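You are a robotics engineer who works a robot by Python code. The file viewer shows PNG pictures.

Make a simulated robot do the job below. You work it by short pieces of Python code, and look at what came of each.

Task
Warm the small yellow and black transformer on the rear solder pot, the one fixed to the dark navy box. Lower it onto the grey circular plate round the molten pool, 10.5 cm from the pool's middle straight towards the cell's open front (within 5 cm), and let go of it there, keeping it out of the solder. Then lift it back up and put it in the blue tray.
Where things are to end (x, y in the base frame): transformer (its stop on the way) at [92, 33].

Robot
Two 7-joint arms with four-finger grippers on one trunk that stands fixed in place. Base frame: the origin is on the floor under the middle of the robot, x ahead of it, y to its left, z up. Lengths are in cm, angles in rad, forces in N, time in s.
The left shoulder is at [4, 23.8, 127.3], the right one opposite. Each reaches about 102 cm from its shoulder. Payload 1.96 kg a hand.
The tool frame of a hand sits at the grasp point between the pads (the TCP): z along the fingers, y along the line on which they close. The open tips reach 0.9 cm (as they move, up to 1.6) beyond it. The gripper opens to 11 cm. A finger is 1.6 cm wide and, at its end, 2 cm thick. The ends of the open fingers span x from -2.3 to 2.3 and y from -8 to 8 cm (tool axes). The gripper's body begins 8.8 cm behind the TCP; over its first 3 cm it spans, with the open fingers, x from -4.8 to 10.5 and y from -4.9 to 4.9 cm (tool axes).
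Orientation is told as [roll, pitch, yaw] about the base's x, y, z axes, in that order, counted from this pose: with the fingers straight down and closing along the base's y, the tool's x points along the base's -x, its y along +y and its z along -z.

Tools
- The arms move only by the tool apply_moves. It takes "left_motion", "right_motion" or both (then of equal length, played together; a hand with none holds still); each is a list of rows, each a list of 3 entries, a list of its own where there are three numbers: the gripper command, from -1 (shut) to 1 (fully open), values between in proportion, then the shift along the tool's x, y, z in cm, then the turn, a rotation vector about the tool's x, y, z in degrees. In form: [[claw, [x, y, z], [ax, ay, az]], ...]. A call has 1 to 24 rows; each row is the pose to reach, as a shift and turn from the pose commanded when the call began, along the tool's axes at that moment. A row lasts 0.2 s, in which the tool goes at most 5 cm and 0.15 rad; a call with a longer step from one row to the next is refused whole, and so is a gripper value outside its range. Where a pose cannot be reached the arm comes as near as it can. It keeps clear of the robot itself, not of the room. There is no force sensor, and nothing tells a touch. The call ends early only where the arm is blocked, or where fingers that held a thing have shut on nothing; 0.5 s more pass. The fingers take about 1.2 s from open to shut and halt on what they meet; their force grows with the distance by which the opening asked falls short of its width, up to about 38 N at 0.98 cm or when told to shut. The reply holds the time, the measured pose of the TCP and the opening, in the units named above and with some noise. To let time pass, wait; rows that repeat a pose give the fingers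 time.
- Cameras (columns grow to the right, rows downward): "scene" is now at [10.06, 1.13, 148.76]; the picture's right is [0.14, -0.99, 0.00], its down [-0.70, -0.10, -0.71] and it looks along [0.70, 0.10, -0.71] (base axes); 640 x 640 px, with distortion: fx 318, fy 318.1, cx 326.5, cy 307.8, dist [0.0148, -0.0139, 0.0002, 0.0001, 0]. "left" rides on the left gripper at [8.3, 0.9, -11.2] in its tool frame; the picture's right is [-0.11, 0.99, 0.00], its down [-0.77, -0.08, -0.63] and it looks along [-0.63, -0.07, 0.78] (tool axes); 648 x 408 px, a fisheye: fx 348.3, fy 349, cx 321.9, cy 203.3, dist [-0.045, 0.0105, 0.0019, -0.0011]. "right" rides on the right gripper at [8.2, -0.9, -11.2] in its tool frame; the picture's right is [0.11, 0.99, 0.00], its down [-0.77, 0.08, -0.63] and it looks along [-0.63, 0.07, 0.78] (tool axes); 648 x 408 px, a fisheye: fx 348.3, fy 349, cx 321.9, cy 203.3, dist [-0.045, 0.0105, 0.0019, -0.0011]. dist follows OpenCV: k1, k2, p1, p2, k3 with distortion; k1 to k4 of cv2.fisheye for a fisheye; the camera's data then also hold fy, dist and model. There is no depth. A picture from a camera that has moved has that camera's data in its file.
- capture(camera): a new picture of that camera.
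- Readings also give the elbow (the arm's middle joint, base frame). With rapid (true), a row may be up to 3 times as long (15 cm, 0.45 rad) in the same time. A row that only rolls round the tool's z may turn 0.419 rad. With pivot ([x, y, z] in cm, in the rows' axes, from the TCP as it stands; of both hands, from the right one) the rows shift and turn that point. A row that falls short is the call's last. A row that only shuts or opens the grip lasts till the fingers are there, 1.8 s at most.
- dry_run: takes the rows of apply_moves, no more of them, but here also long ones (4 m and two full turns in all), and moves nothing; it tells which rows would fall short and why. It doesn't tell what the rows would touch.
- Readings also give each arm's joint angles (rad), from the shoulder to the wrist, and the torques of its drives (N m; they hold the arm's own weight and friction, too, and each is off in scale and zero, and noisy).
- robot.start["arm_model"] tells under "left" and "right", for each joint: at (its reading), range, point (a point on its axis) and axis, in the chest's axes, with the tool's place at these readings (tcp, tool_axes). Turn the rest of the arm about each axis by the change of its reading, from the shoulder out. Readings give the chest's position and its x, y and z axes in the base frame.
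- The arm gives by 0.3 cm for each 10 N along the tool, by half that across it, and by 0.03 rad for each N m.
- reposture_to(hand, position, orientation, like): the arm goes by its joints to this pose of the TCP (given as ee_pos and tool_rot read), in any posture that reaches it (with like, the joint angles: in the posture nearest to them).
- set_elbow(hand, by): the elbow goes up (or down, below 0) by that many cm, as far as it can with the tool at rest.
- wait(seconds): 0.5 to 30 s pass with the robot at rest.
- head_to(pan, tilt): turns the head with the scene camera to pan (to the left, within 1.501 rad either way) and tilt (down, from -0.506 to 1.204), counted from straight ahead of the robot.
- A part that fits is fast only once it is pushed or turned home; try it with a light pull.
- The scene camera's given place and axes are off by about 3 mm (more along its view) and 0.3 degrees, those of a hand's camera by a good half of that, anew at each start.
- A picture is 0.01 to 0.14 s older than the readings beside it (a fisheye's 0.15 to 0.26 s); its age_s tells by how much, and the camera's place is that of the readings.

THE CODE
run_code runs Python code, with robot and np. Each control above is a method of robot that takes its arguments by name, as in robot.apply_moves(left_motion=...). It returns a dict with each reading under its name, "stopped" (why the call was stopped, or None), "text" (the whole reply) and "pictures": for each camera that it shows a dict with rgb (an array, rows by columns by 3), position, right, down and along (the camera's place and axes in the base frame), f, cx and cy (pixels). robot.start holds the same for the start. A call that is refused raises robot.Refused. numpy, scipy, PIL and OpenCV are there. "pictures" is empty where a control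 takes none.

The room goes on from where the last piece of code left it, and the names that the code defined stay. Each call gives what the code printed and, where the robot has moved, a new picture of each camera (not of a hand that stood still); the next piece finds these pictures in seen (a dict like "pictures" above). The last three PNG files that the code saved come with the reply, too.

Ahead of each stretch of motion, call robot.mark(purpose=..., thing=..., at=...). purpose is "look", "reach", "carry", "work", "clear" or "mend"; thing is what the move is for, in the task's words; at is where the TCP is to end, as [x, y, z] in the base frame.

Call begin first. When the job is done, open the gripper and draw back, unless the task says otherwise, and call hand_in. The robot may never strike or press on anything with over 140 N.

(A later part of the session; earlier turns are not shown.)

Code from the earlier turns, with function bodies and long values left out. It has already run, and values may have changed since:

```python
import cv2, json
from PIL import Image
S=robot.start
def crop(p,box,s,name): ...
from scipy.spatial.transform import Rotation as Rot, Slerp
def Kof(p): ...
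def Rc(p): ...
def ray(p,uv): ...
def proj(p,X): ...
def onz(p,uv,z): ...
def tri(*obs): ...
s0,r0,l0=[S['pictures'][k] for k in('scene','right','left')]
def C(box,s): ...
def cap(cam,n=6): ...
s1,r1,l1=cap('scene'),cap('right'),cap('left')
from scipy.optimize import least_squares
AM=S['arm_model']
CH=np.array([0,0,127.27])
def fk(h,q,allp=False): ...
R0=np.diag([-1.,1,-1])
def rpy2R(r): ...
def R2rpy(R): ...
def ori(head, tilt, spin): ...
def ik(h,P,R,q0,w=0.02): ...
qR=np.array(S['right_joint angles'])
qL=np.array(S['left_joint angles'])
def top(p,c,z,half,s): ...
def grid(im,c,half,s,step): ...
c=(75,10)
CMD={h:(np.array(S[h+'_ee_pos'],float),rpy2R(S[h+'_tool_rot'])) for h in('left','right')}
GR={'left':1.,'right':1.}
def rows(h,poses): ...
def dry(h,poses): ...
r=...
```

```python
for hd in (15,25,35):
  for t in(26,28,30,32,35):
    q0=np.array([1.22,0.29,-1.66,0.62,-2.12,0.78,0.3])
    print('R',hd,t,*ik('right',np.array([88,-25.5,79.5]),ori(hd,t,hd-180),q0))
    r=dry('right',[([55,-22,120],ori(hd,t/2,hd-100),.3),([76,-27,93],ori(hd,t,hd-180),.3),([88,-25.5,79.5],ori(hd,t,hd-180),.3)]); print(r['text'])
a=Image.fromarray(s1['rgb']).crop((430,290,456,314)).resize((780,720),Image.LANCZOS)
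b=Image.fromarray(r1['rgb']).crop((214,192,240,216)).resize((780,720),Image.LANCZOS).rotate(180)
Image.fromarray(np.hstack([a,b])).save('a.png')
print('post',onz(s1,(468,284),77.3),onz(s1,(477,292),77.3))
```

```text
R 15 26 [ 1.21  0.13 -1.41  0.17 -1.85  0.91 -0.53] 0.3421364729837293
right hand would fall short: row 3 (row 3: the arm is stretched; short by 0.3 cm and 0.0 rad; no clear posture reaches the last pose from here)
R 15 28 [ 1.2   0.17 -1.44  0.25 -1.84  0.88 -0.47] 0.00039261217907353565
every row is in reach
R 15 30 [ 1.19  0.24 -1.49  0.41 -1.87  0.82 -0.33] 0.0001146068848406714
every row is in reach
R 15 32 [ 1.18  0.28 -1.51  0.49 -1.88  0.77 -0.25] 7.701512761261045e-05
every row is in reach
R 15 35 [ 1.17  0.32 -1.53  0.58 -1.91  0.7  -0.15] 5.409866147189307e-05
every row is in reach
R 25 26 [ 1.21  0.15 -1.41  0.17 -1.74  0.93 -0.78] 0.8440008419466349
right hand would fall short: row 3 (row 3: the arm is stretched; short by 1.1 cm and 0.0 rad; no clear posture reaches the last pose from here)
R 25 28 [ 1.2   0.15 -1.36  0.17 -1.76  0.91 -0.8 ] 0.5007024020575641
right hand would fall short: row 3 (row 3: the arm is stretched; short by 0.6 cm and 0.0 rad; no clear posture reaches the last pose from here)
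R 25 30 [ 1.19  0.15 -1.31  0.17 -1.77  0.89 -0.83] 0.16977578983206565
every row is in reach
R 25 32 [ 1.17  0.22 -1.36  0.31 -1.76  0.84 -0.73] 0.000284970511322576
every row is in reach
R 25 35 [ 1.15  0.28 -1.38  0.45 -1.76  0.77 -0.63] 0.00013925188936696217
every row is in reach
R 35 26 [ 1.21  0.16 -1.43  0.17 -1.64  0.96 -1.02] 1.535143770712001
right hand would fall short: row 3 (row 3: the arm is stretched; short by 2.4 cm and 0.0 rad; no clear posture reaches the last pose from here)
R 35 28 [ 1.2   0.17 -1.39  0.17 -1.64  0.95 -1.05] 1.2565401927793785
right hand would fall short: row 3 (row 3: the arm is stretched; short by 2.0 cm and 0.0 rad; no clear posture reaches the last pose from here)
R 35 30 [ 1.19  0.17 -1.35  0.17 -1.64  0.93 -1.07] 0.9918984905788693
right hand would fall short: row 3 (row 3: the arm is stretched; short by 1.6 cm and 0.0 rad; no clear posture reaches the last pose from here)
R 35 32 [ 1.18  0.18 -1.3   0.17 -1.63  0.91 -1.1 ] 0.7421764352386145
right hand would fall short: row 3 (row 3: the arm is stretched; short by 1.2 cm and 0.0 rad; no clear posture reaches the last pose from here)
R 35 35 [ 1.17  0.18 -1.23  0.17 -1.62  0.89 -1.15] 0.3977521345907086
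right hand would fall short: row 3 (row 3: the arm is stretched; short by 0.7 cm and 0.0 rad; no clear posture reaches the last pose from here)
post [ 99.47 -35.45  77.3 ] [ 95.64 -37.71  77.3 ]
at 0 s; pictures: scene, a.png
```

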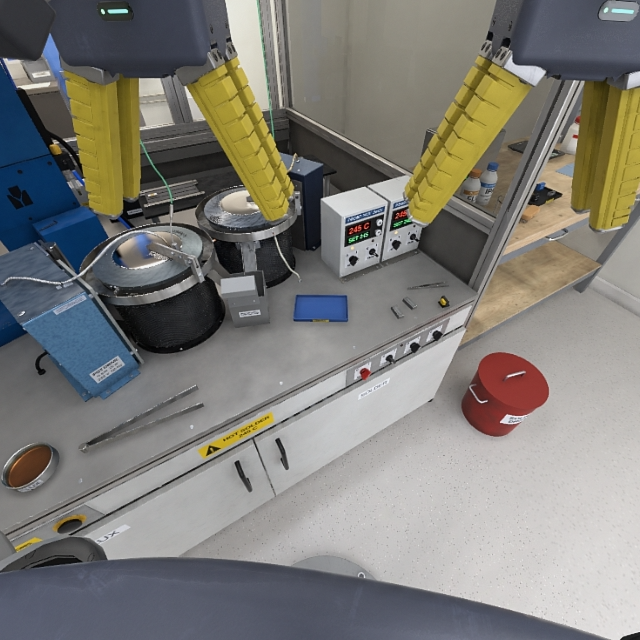

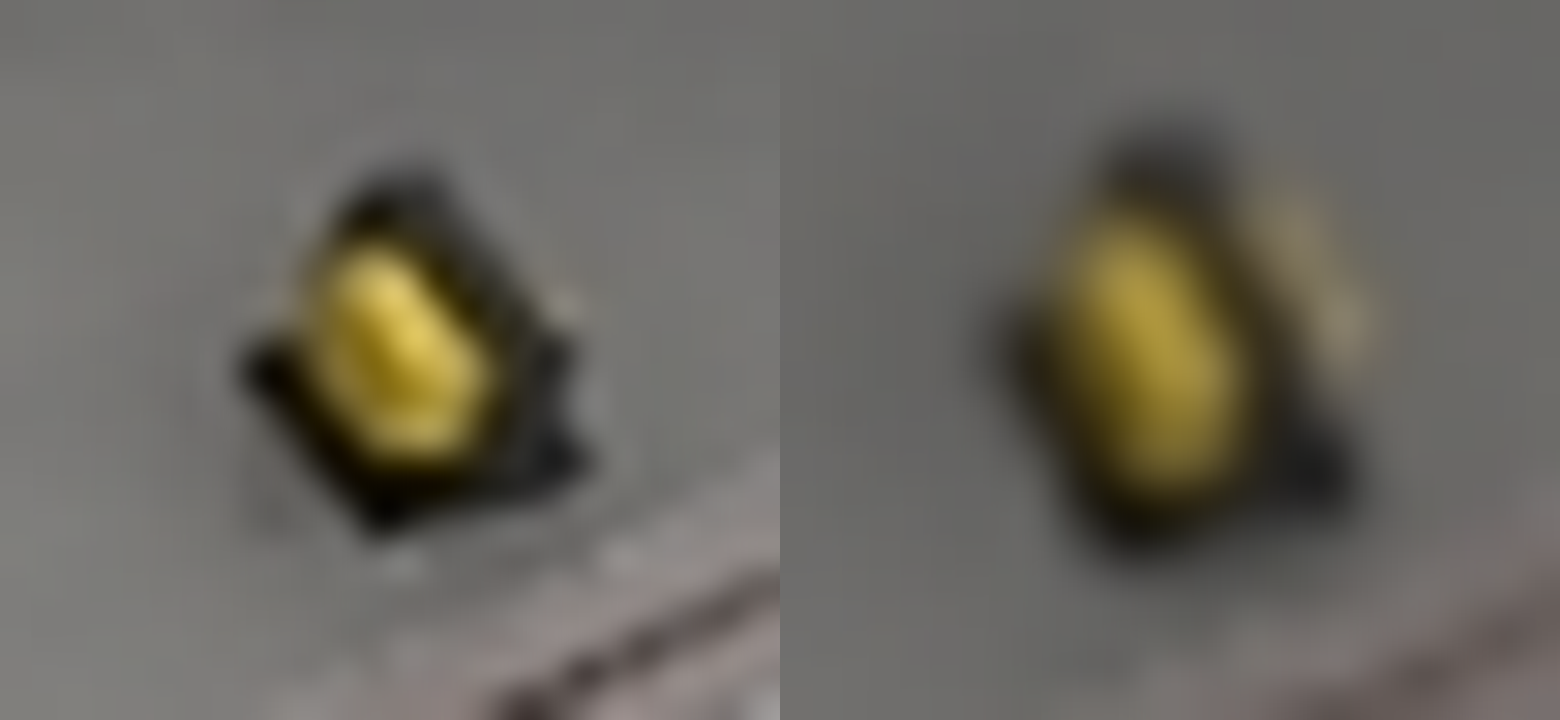

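```python
from scipy.interpolate import BSpline
def plan(h,ctrl,T1,g1=None,vmax=4.5,wmax=.14,ramp=3,rspan=(0,1),gspan=(0,1),n=None):
    P0,T0=CMD[h];g0=GR[h];g1=g0 if g1 is None else g1
    c=np.array([P0]+[np.array(x,float) for x in ctrl]);k=min(2,len(c)-1)
    kn=np.r_[[0]*k,np.linspace(0,1,len(c)-k+1),[1]*k]
    X=BSpline(kn,c,k)(np.linspace(0,1,600));d=np.linalg.norm(np.diff(X,axis=0),axis=1);a=np.r_[0,np.cumsum(d)]/d.sum()
    rv=Rot.from_matrix(T0.T@T1).as_rotvec();fr=np.clip((a-rspan[0])/(rspan[1]-rspan[0]),0,1)
    cost=np.r_[0,np.cumsum(np.maximum(d/vmax,np.diff(fr)*np.linalg.norm(rv)/wmax))]
    def prof(n): return np.minimum(1,np.minimum(np.arange(1,n+1),np.arange(n,0,-1))/ramp)
    if n is None:
        n=1
        while prof(n).sum()<cost[-1]: n+=1
    u=np.cumsum(prof(n))/prof(n).sum()*cost[-1];out=[]
    for x in u:
        aa=np.interp(x,cost,a);P=np.array([np.interp(x,cost,X[:,j]) for j in range(3)])
        out.append((P,T0@Rot.from_rotvec(rv*np.interp(x,cost,fr)).as_matrix(),g0+(g1-g0)*np.clip((aa-gspan[0])/(gspan[1]-gspan[0]),0,1)))
    return out
def go(**kw):
    global last
    r=robot.apply_moves(**{h+'_motion':rows(h,p) for h,p in kw.items()});last=r
    print('stopped',r['stopped'],'t',r['clock'])
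    if r['stopped'] or 'short' in r['text']: print(r['text'])
    for h,p in kw.items():
        CMD[h]=(np.array(p[-1][0],float),p[-1][1]);GR[h]=p[-1][2]
        print(h,r[h+'_ee_pos'],'err',np.array(r[h+'_ee_pos'])-CMD[h][0],np.degrees(Rot.from_matrix(rpy2R(r[h+'_tool_rot'])@CMD[h][1].T).as_rotvec()),'w',r[h+'_gripper_width'],'\n q',r[h+'_joint angles'],'\n tq',r[h+'_joint torques'],'elbow',r[h+'_elbow'])
    return r
TR=ori(22,32,22-180)
p=plan('right',[[62,-26,120],[79,-28,93]],TR,0.1)
print(len(p)); d=dry('right',p); print(d['text'])
if len(p)<=24 and d['text'].startswith('every'):
    robot.mark(purpose='reach',thing='small yellow and black transformer',at=[87.5,-25.5,80])
    r=go(right=p)
    r2=cap('right',4); s2=cap('scene',4)
    crop(r2,(0,0,648,408),2,'a.png')
```

```text
23
every row is in reach
stopped None t 5.1
right [78.91, -28.27, 93.04] err [-0.09 -0.27  0.04] [ 0.04  0.29 -0.1 ] w 6.13 
 q [1.152, 0.684, -1.22, 1.333, -2.356, 1.204, -0.084] 
 tq [29.61, 6.66, 9.75, 4.58, -0.06, -0.18, 0.23] elbow [37.44, -49.52, 113.79]
at 5 s; pictures: scene, right, a.png
```

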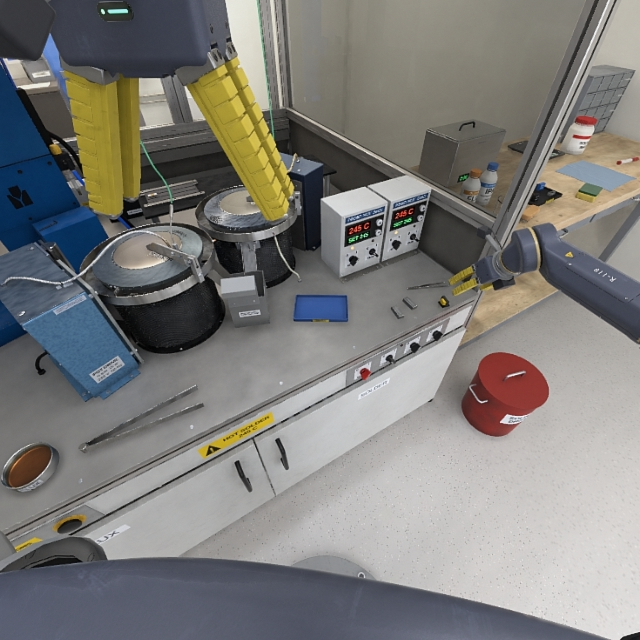

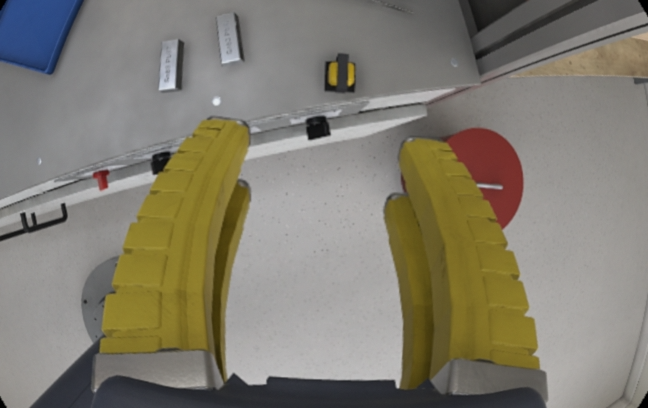

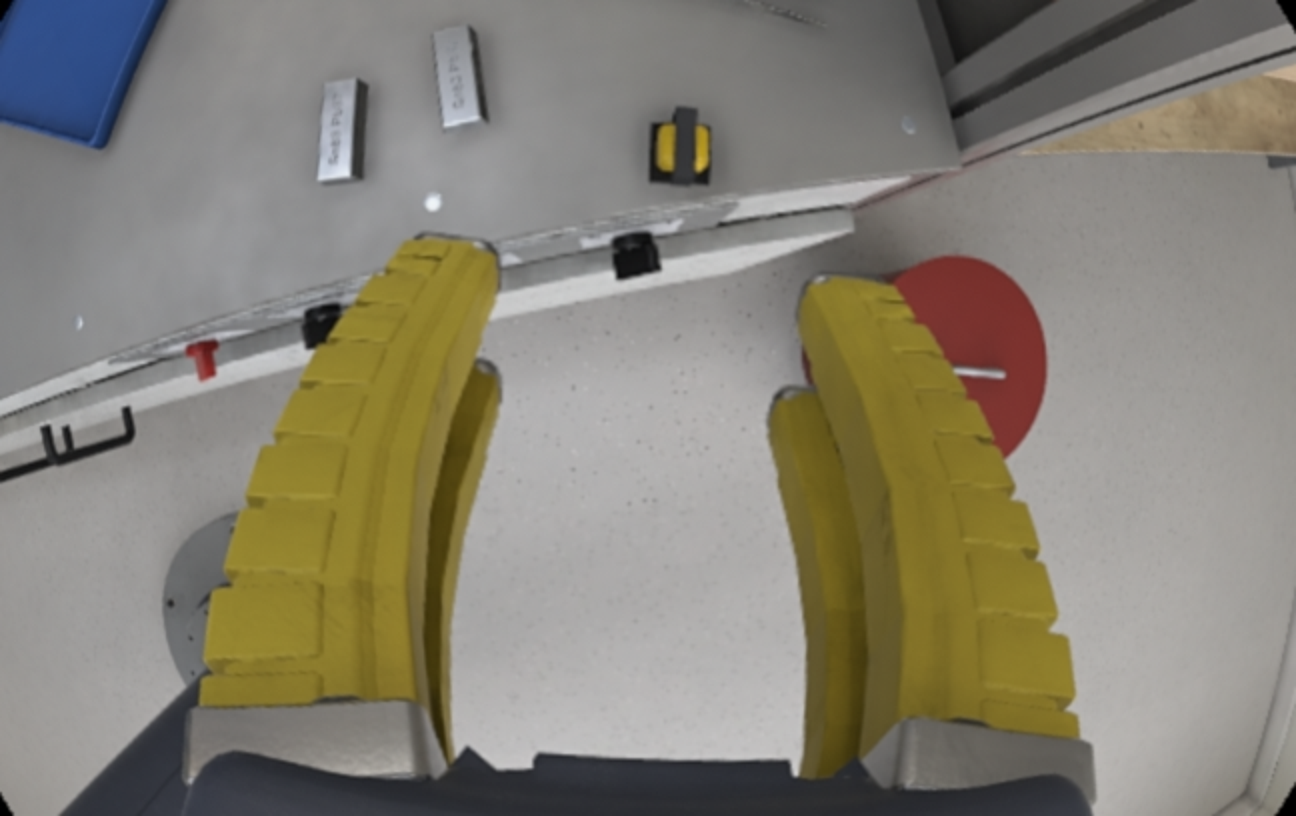

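```python
c2=C((0,0),2)
print('spot',*tri((s1,(415,317)),(r1,(261.6,184.8)),(r2,c2(432,202))),*tri((r1,(261.6,184.8)),(r2,c2(432,202))),*tri((s1,(415,317)),(r2,c2(432,202))))
print('spot2',*tri((r1,c2(685,295)),(r2,c2(79,323))),*tri((l1,(287.5,133)),(r2,c2(79,323))))
crop(r2,(310,40,372,104),14,'a.png')
c=(87,-25)
Image.fromarray(grid(top(r2,c,77.5,6,70),c,6,70,1)).save('b.png')
crop(s2,(425,225,565,325),8,'c.png')
print(r2['position'],r2['along'])
```

```text
spot [ 81.12 -17.24  76.49] [0.75 0.3  0.48] [ 80.97 -17.48  76.14] [0.11 0.11] [ 81.2  -17.19  76.66] [0.61 0.61]
spot2 [66.76  0.65 75.84] [0.1 0.1] [64.45  5.39 70.42] [0. 0.]
[ 79.72 -27.17 106.89] [-0.09 -0.1  -0.99]
at 5 s; pictures: a.png, b.png, c.png
```

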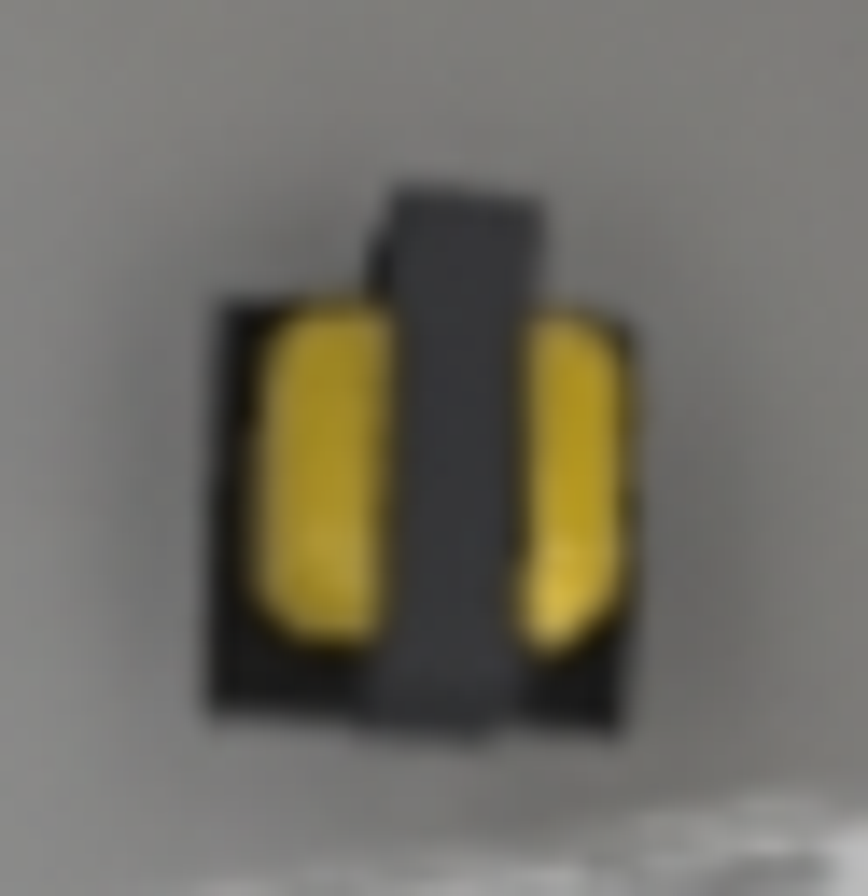

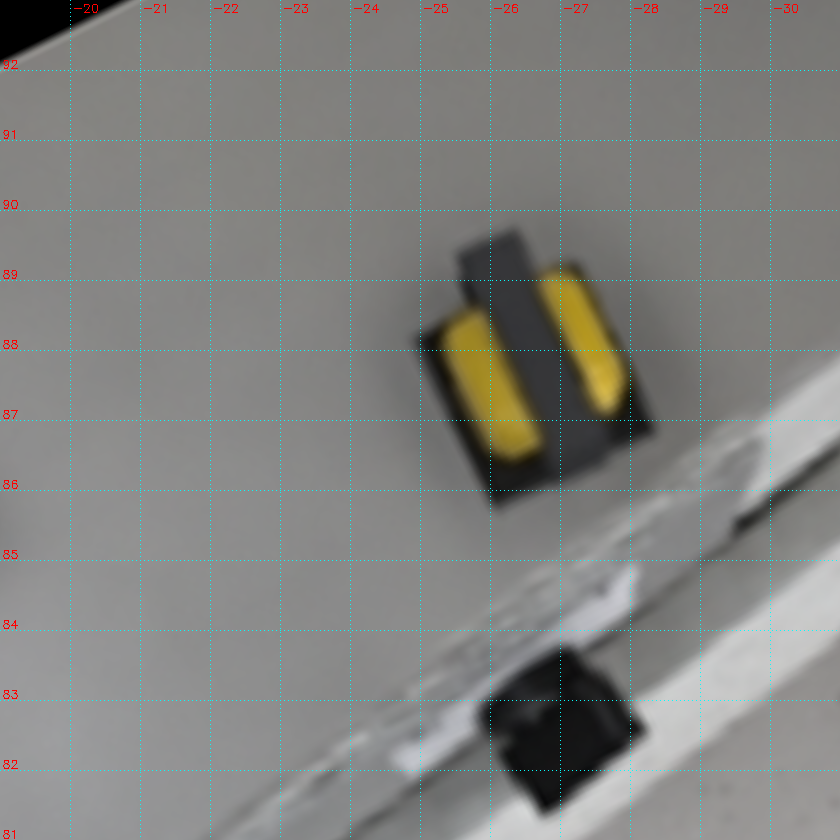

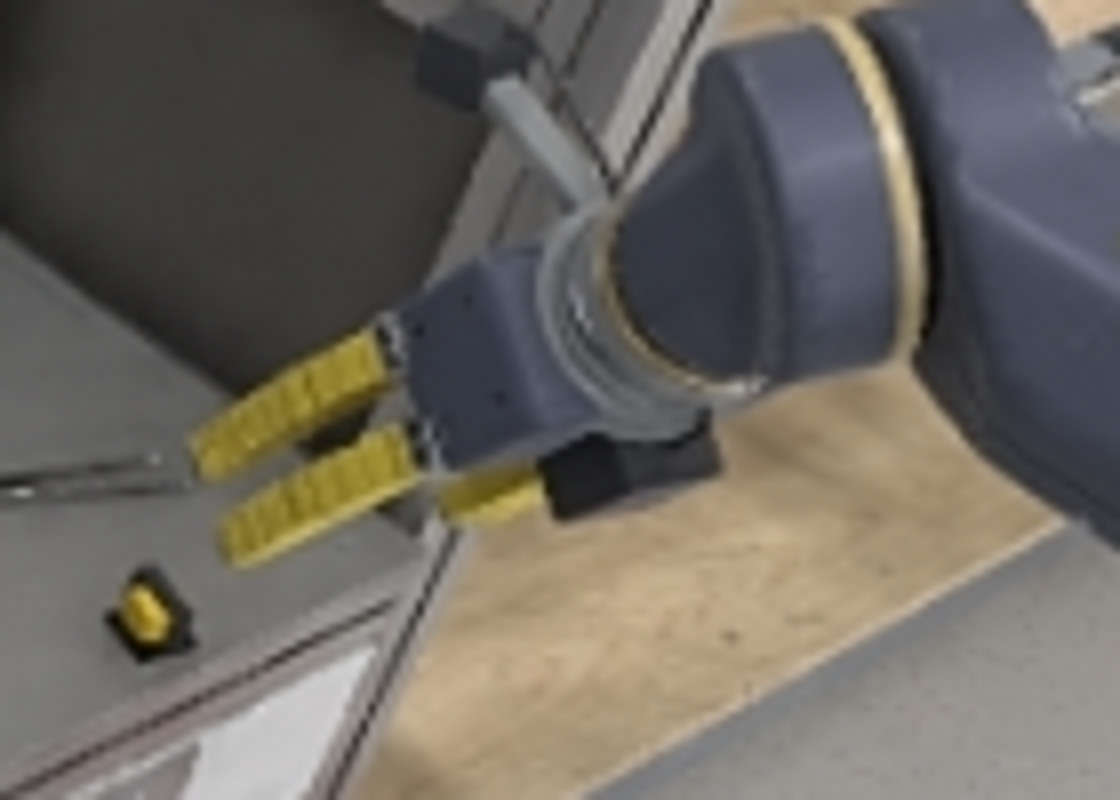

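```python
def toolcam(p,r,h):
    P=np.array(r[h+'_ee_pos']);T=rpy2R(r[h+'_tool_rot']);q=dict(p)
    q['position']=T.T@(p['position']-P)
    for k in('right','down','along'): q[k]=T.T@p[k]
    return q
rd2=last
t2=toolcam(r2,rd2,'right');t1=toolcam(r1,S,'right');print(t2['position'],t1['position'])
def onx(p,uv,x):
    o,d=ray(p,uv); return o+d*(x-o[0])/d[0]
for uv,x in [((492,252),1.5),((808,284),1.5),((495,370),-1.5),((778,395),-1.5),((410,240),2.3),((893,287),2.3),((470,242),2.3),((830,279),2.3)]:
    print(uv,onx(t2,c2(*uv),x))
for uv,x in [((345,255),1.5),((950,310),1.5),((905,420),-1.5),((262,258),2.3),((1025,330),2.3)]:
    print(uv,onx(t1,c2(*uv),x))
crop(r2,(180,100,470,240),5,'a.png')
```

```text
[  8.27  -0.75 -11.17] [  8.09  -1.05 -11.26]
(492, 252) [ 1.5  -3.32  2.11]
(808, 284) [1.5  3.57 2.01]
(495, 370) [-1.5  -3.26  1.91]
(778, 395) [-1.5   3.52  1.87]
(410, 240) [ 2.3  -4.77  0.89]
(893, 287) [2.3  5.02 0.86]
(470, 242) [ 2.3  -3.54  0.92]
(830, 279) [2.3 3.6 0.8]
(345, 255) [ 1.5  -6.69  1.19]
(950, 310) [1.5  6.6  1.31]
(905, 420) [-1.5   6.37  1.  ]
(262, 258) [ 2.3  -7.76 -0.52]
(1025, 330) [ 2.3   7.42 -0.53]
at 5 s; pictures: a.png
```

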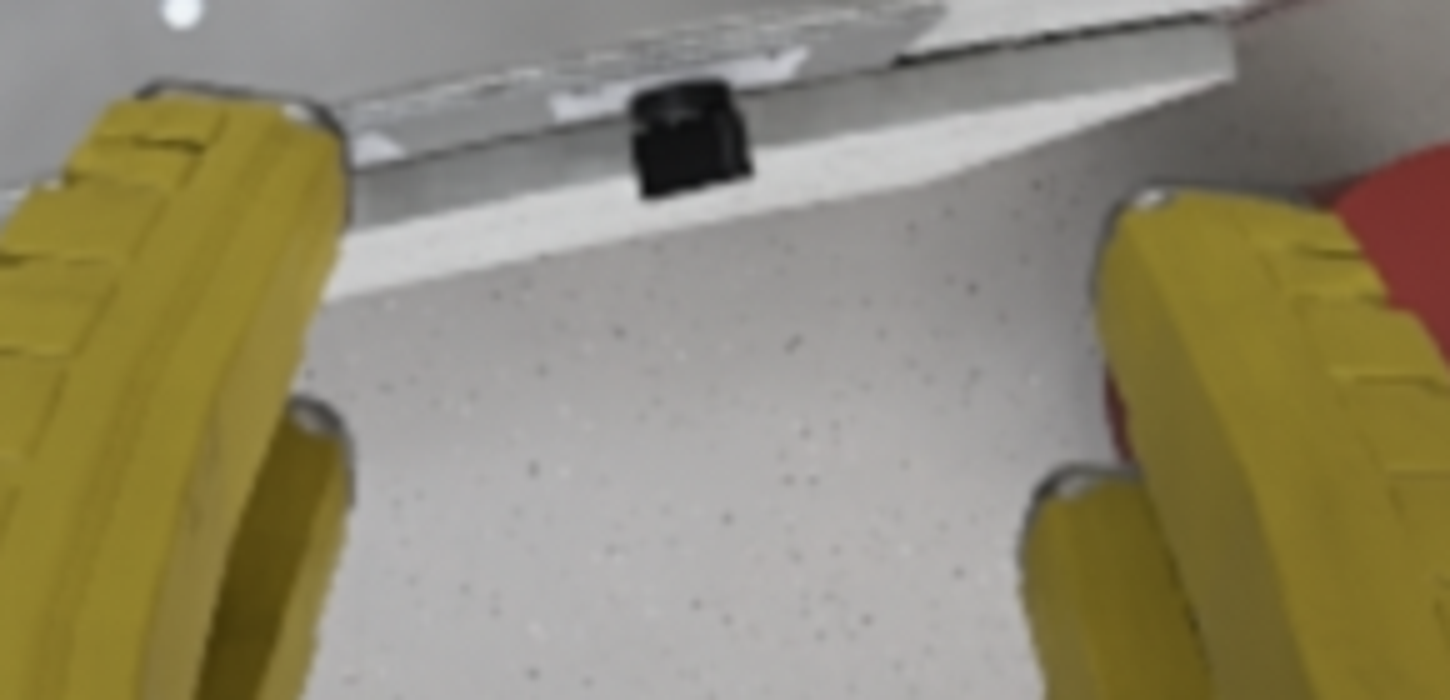

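```python
for t in (32,33,34,35,36,38):
    T=ori(24,t,24-180)
    print(t,dry('right',[([87,-26.9,84],T,0),([88.5,-26.2,79.1],T,0)])['text'],ik('right',np.array([88.5,-26.2,79.1]),T,np.array([1.15,0.28,-1.38,0.45,-1.76,0.77,-0.63])))
```

```text
32 right hand would fall short: row 2 (row 2: the arm is stretched; short by 0.3 cm and 0.0 rad; no clear posture reaches the last pose from here) (array([ 1.17,  0.16, -1.25,  0.17, -1.78,  0.84, -0.83]), np.float64(0.30649405470585767))
33 every row is in reach (array([ 1.17,  0.16, -1.25,  0.17, -1.76,  0.83, -0.84]), np.float64(0.15382571332466655))
34 every row is in reach (array([ 1.17,  0.17, -1.3 ,  0.17, -1.68,  0.81, -0.85]), np.float64(0.005076770277025389))
35 every row is in reach (array([ 1.15,  0.23, -1.33,  0.3 , -1.71,  0.78, -0.74]), np.float64(5.999976246294542e-05))
36 every row is in reach (array([ 1.14,  0.25, -1.34,  0.36, -1.72,  0.75, -0.7 ]), np.float64(2.7309751075042704e-05))
38 every row is in reach (array([ 1.13,  0.29, -1.34,  0.43, -1.73,  0.7 , -0.65]), np.float64(5.325660748594128e-06))
at 5 s; pictures: scene
```

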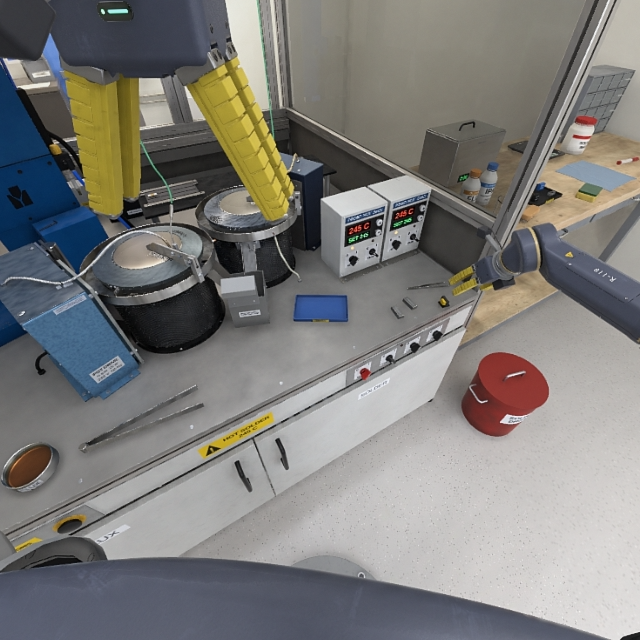

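```python
TR=ori(24,35,24-180)
robot.mark(purpose='reach',thing='small yellow and black transformer',at=[88.5,-26.2,79.2])
rd3=go(right=plan('right',[[87.3,-26.5,83.3]],TR,0.0,vmax=3.5,ramp=2))
r3=cap('right',4); s3=cap('scene',4)
crop(r3,(0,0,648,408),2,'a.png')
crop(s3,(410,245,510,325),10,'c.png')
print(toolcam(r3,rd3,'right')['position'])
```

```text
stopped None t 6.6
right [87.29, -26.68, 83.24] err [-0.01 -0.18 -0.06] [ 0.06  0.21 -0.15] w 5.61 
 q [1.103, 0.387, -1.14, 0.7, -2.145, 0.925, -0.463] 
 tq [32.66, 4.28, 5.37, 5.69, 0.3, -0.25, 0.19] elbow [42.05, -37.97, 109.54]
[  8.26  -0.77 -11.27]
at 7 s; pictures: scene, right, a.png, c.png
```

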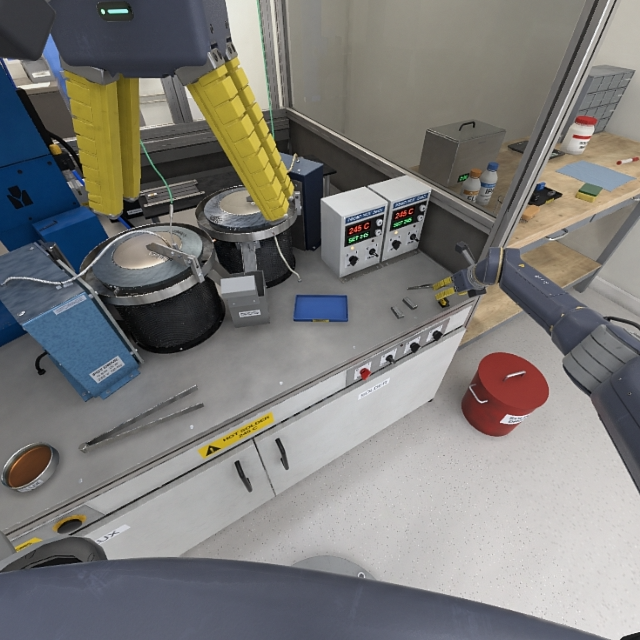

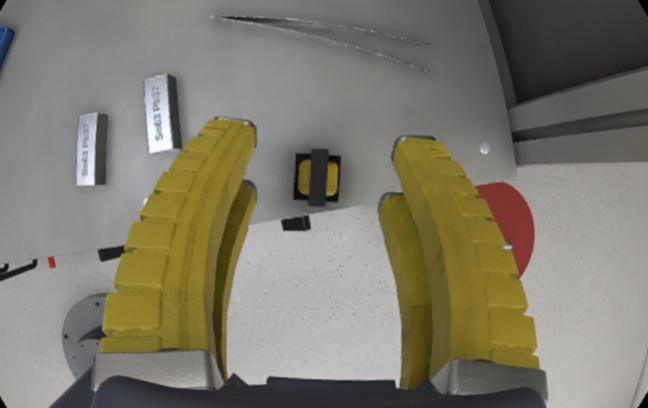

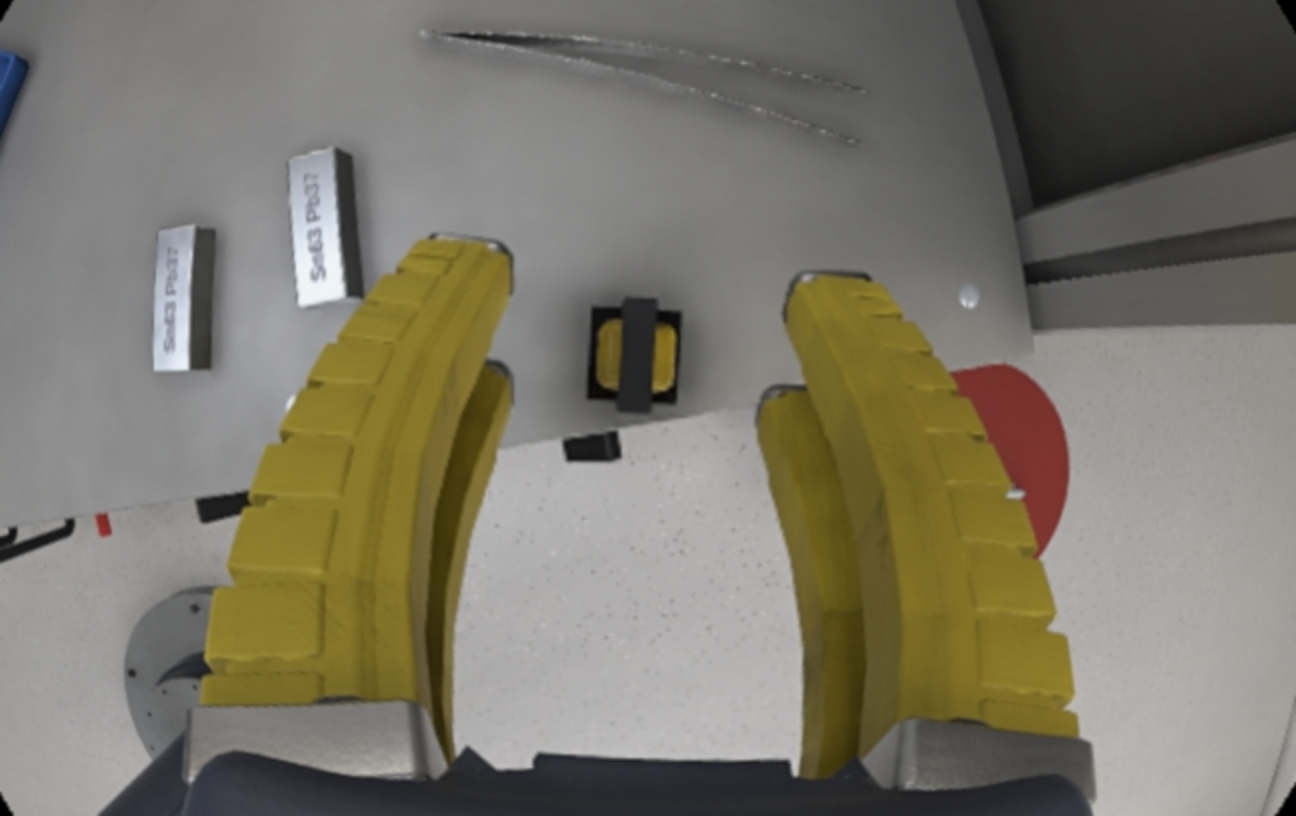

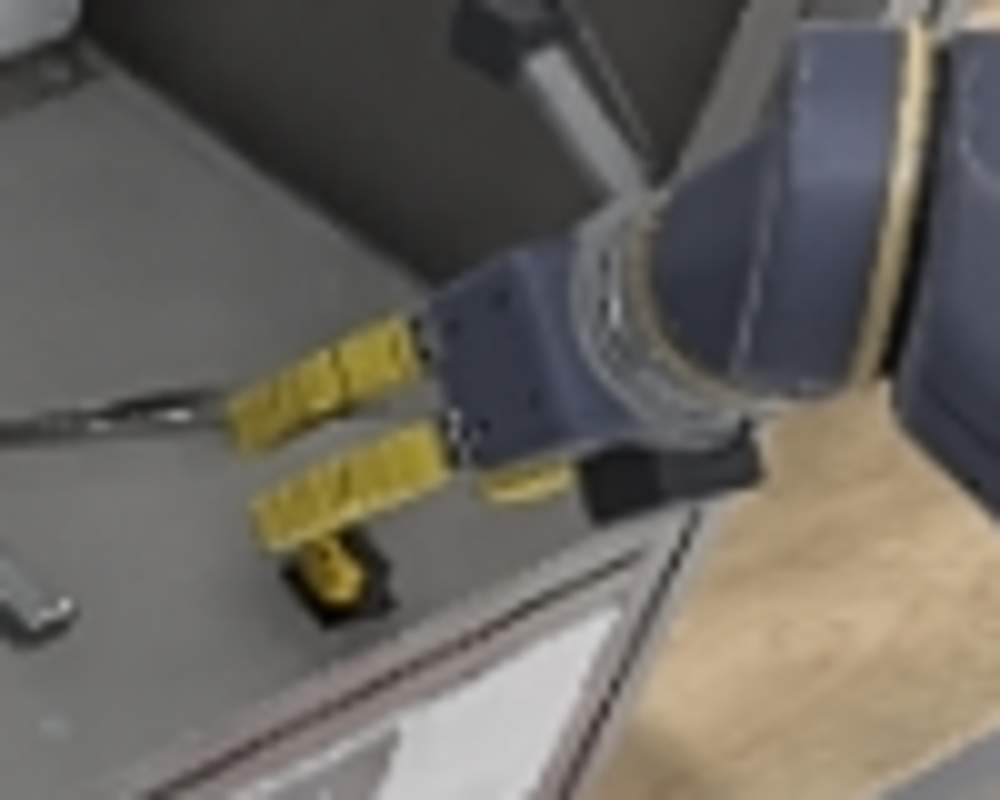

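```python
ca=C((310,40),14)
for n,a,b in [('core far L',(392,183),(623,298)),('core far R',(543,197),(657,299)),('base near L',(203,718),(586,399)),('base near R',(624,738),(677,404)),('base far L',(217,297),(591,307))]:
    print(n,*tri((r2,ca(*a)),(r3,c2(*b))))
print('spot3',*tri((r2,c2(908,125)),(r3,c2(968,296))))
print('bar corner',*tri((r2,c2(362,178)),(r3,c2(211,369))),*tri((r2,c2(368,82)),(r3,c2(215,229))))
crop(r3,(282,140,354,214),13,'a.png')
c=(87.5,-26.5)
Image.fromarray(grid(top(r3,c,78,3,140),c,3,140,.5)).save('b.png')
```

```text
core far L [ 88.85 -25.6   79.14] [0.01 0.01]
core far R [ 89.28 -26.4   78.9 ] [0. 0.]
base near L [ 85.91 -26.04  76.49] [0.01 0.01]
base near R [ 87.07 -28.47  76.5 ] [0.04 0.04]
base far L [ 88.36 -24.86  76.89] [0.02 0.02]
spot3 [ 95.22 -35.74  75.83] [0.02 0.02]
bar corner [ 80.54 -13.84  75.97] [0.11 0.11] [ 84.85 -11.62  76.11] [0.09 0.09]
at 7 s; pictures: a.png, b.png
```

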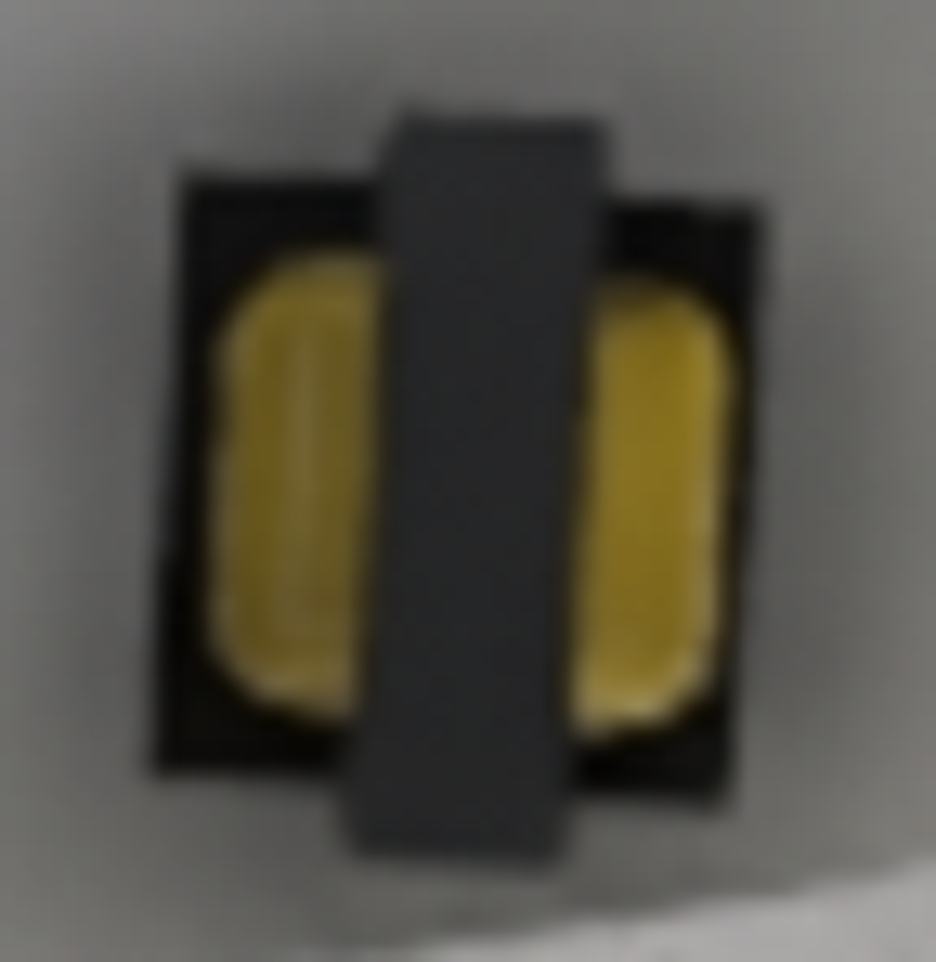

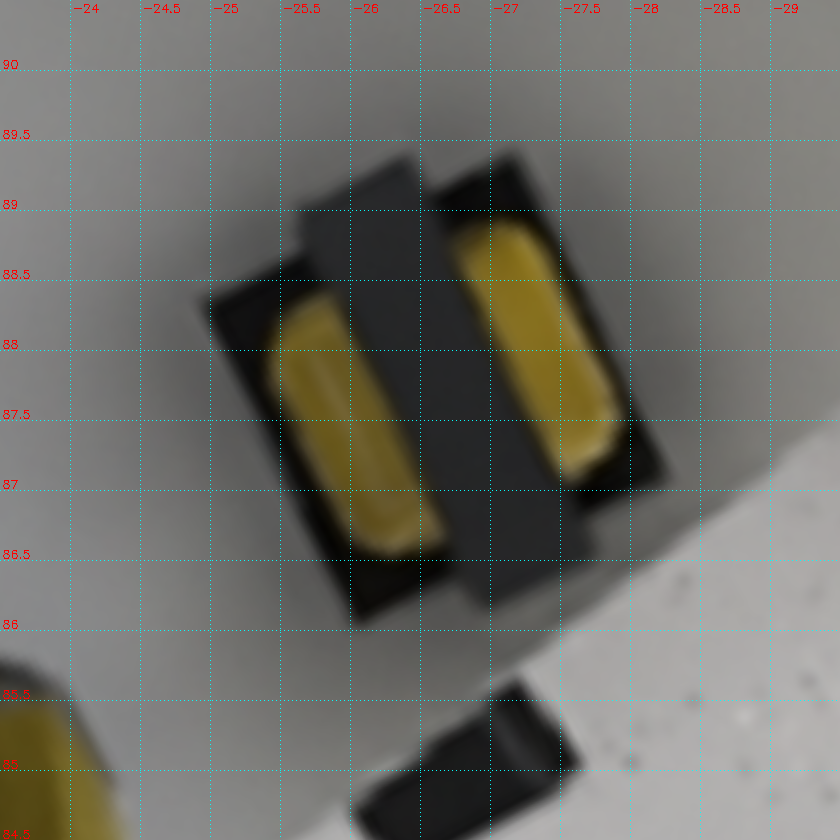

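```python
TR=ori(25.3,35.5,25.3-180)
p=plan('right',[[88.36,-26.03,79.3]],TR,-0.15,vmax=2,ramp=2)
d=dry('right',p);print(len(p),d['text'])
if d['text'].startswith('every'):
    rd4=go(right=p)
    r4=cap('right',4); s4=cap('scene',4)
    crop(r4,(200,90,450,270),5,'a.png')
    crop(s4,(410,255,490,325),12,'c.png')
```

```text
4 every row is in reach
stopped None t 7.8
right [88.31, -26.43, 79.19] err [-0.05 -0.4  -0.11] [ 0.19 -0.07 -0.01] w 4.82 
 q [1.105, 0.241, -1.054, 0.358, -1.988, 0.834, -0.766] 
 tq [33.08, 2.9, 2.49, 5.73, 0.43, -0.16, 0.14] elbow [43.78, -31.6, 109.07]
at 8 s; pictures: scene, right, a.png, c.png
```

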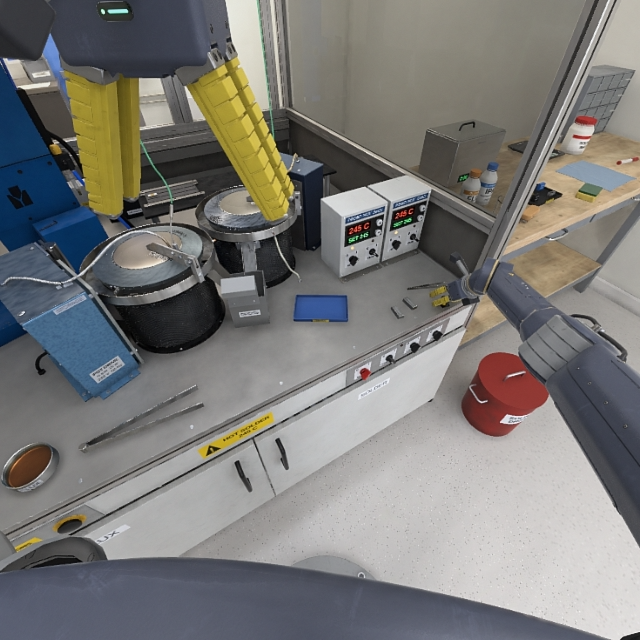

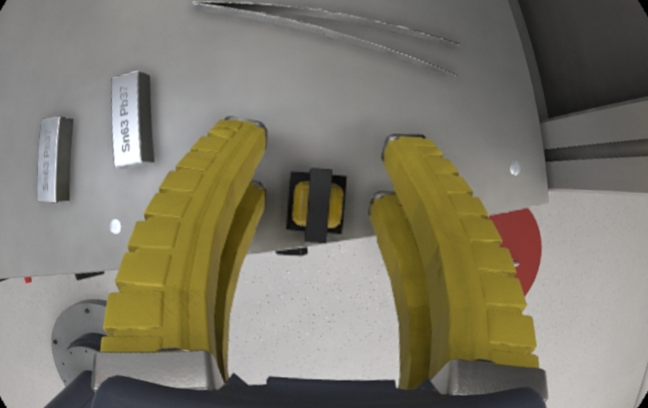

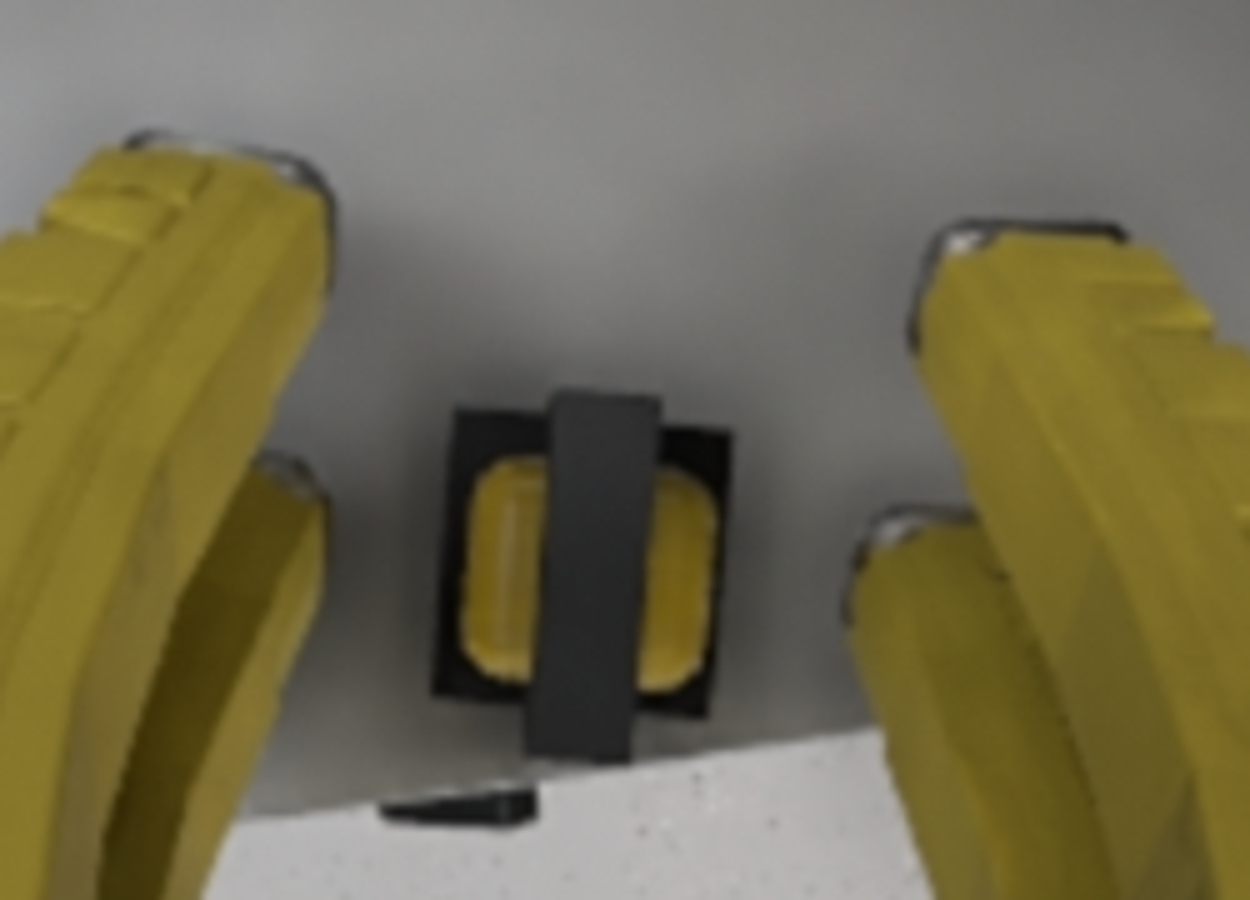

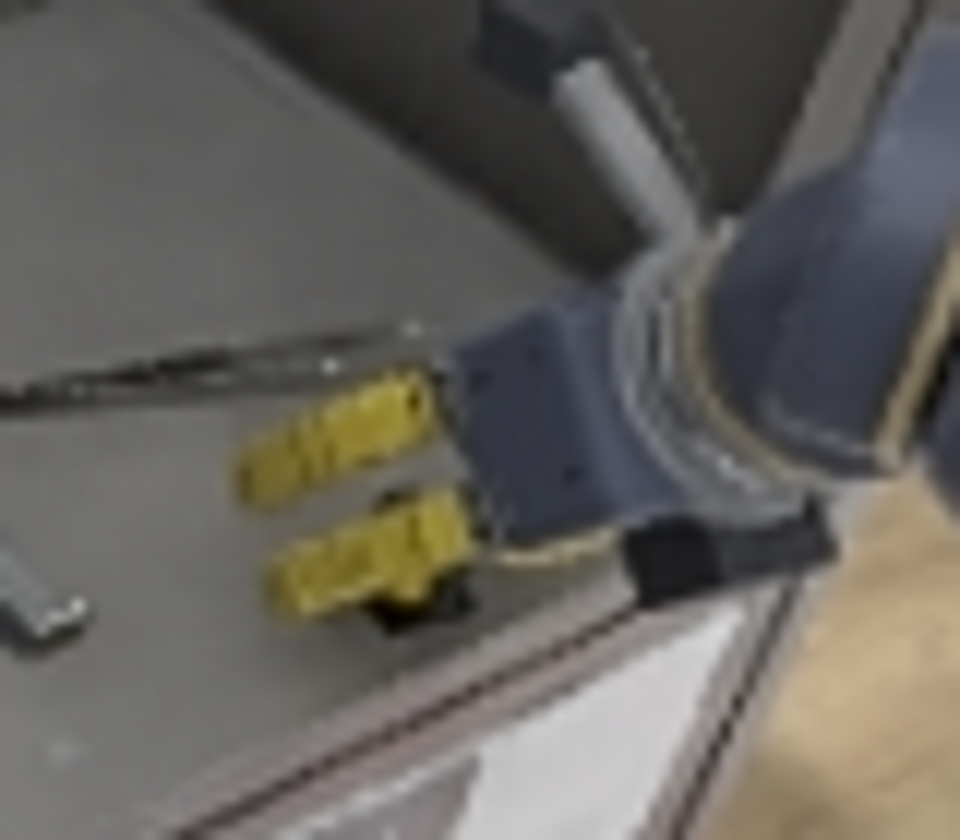

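```python
def grip(h,w): return go(**{h:[(CMD[h][0],CMD[h][1],2*w/11-1)]})
rd5=grip('right',1.45)
r5=cap('right',4); s5=cap('scene',4)
crop(r5,(200,90,450,270),5,'a.png')
crop(s5,(410,255,490,325),12,'c.png')
```

```text
stopped None t 8.7
right [88.26, -26.25, 79.34] err [-0.1  -0.22  0.04] [ 0.28 -0.15 -0.04] w 2.06 
 q [1.105, 0.243, -1.056, 0.363, -1.99, 0.836, -0.761] 
 tq [32.79, 3.5, 1.99, 5.46, 0.33, 0.09, 0.11] elbow [43.9, -31.64, 108.97]
at 9 s; pictures: scene, right, a.png, c.png
```

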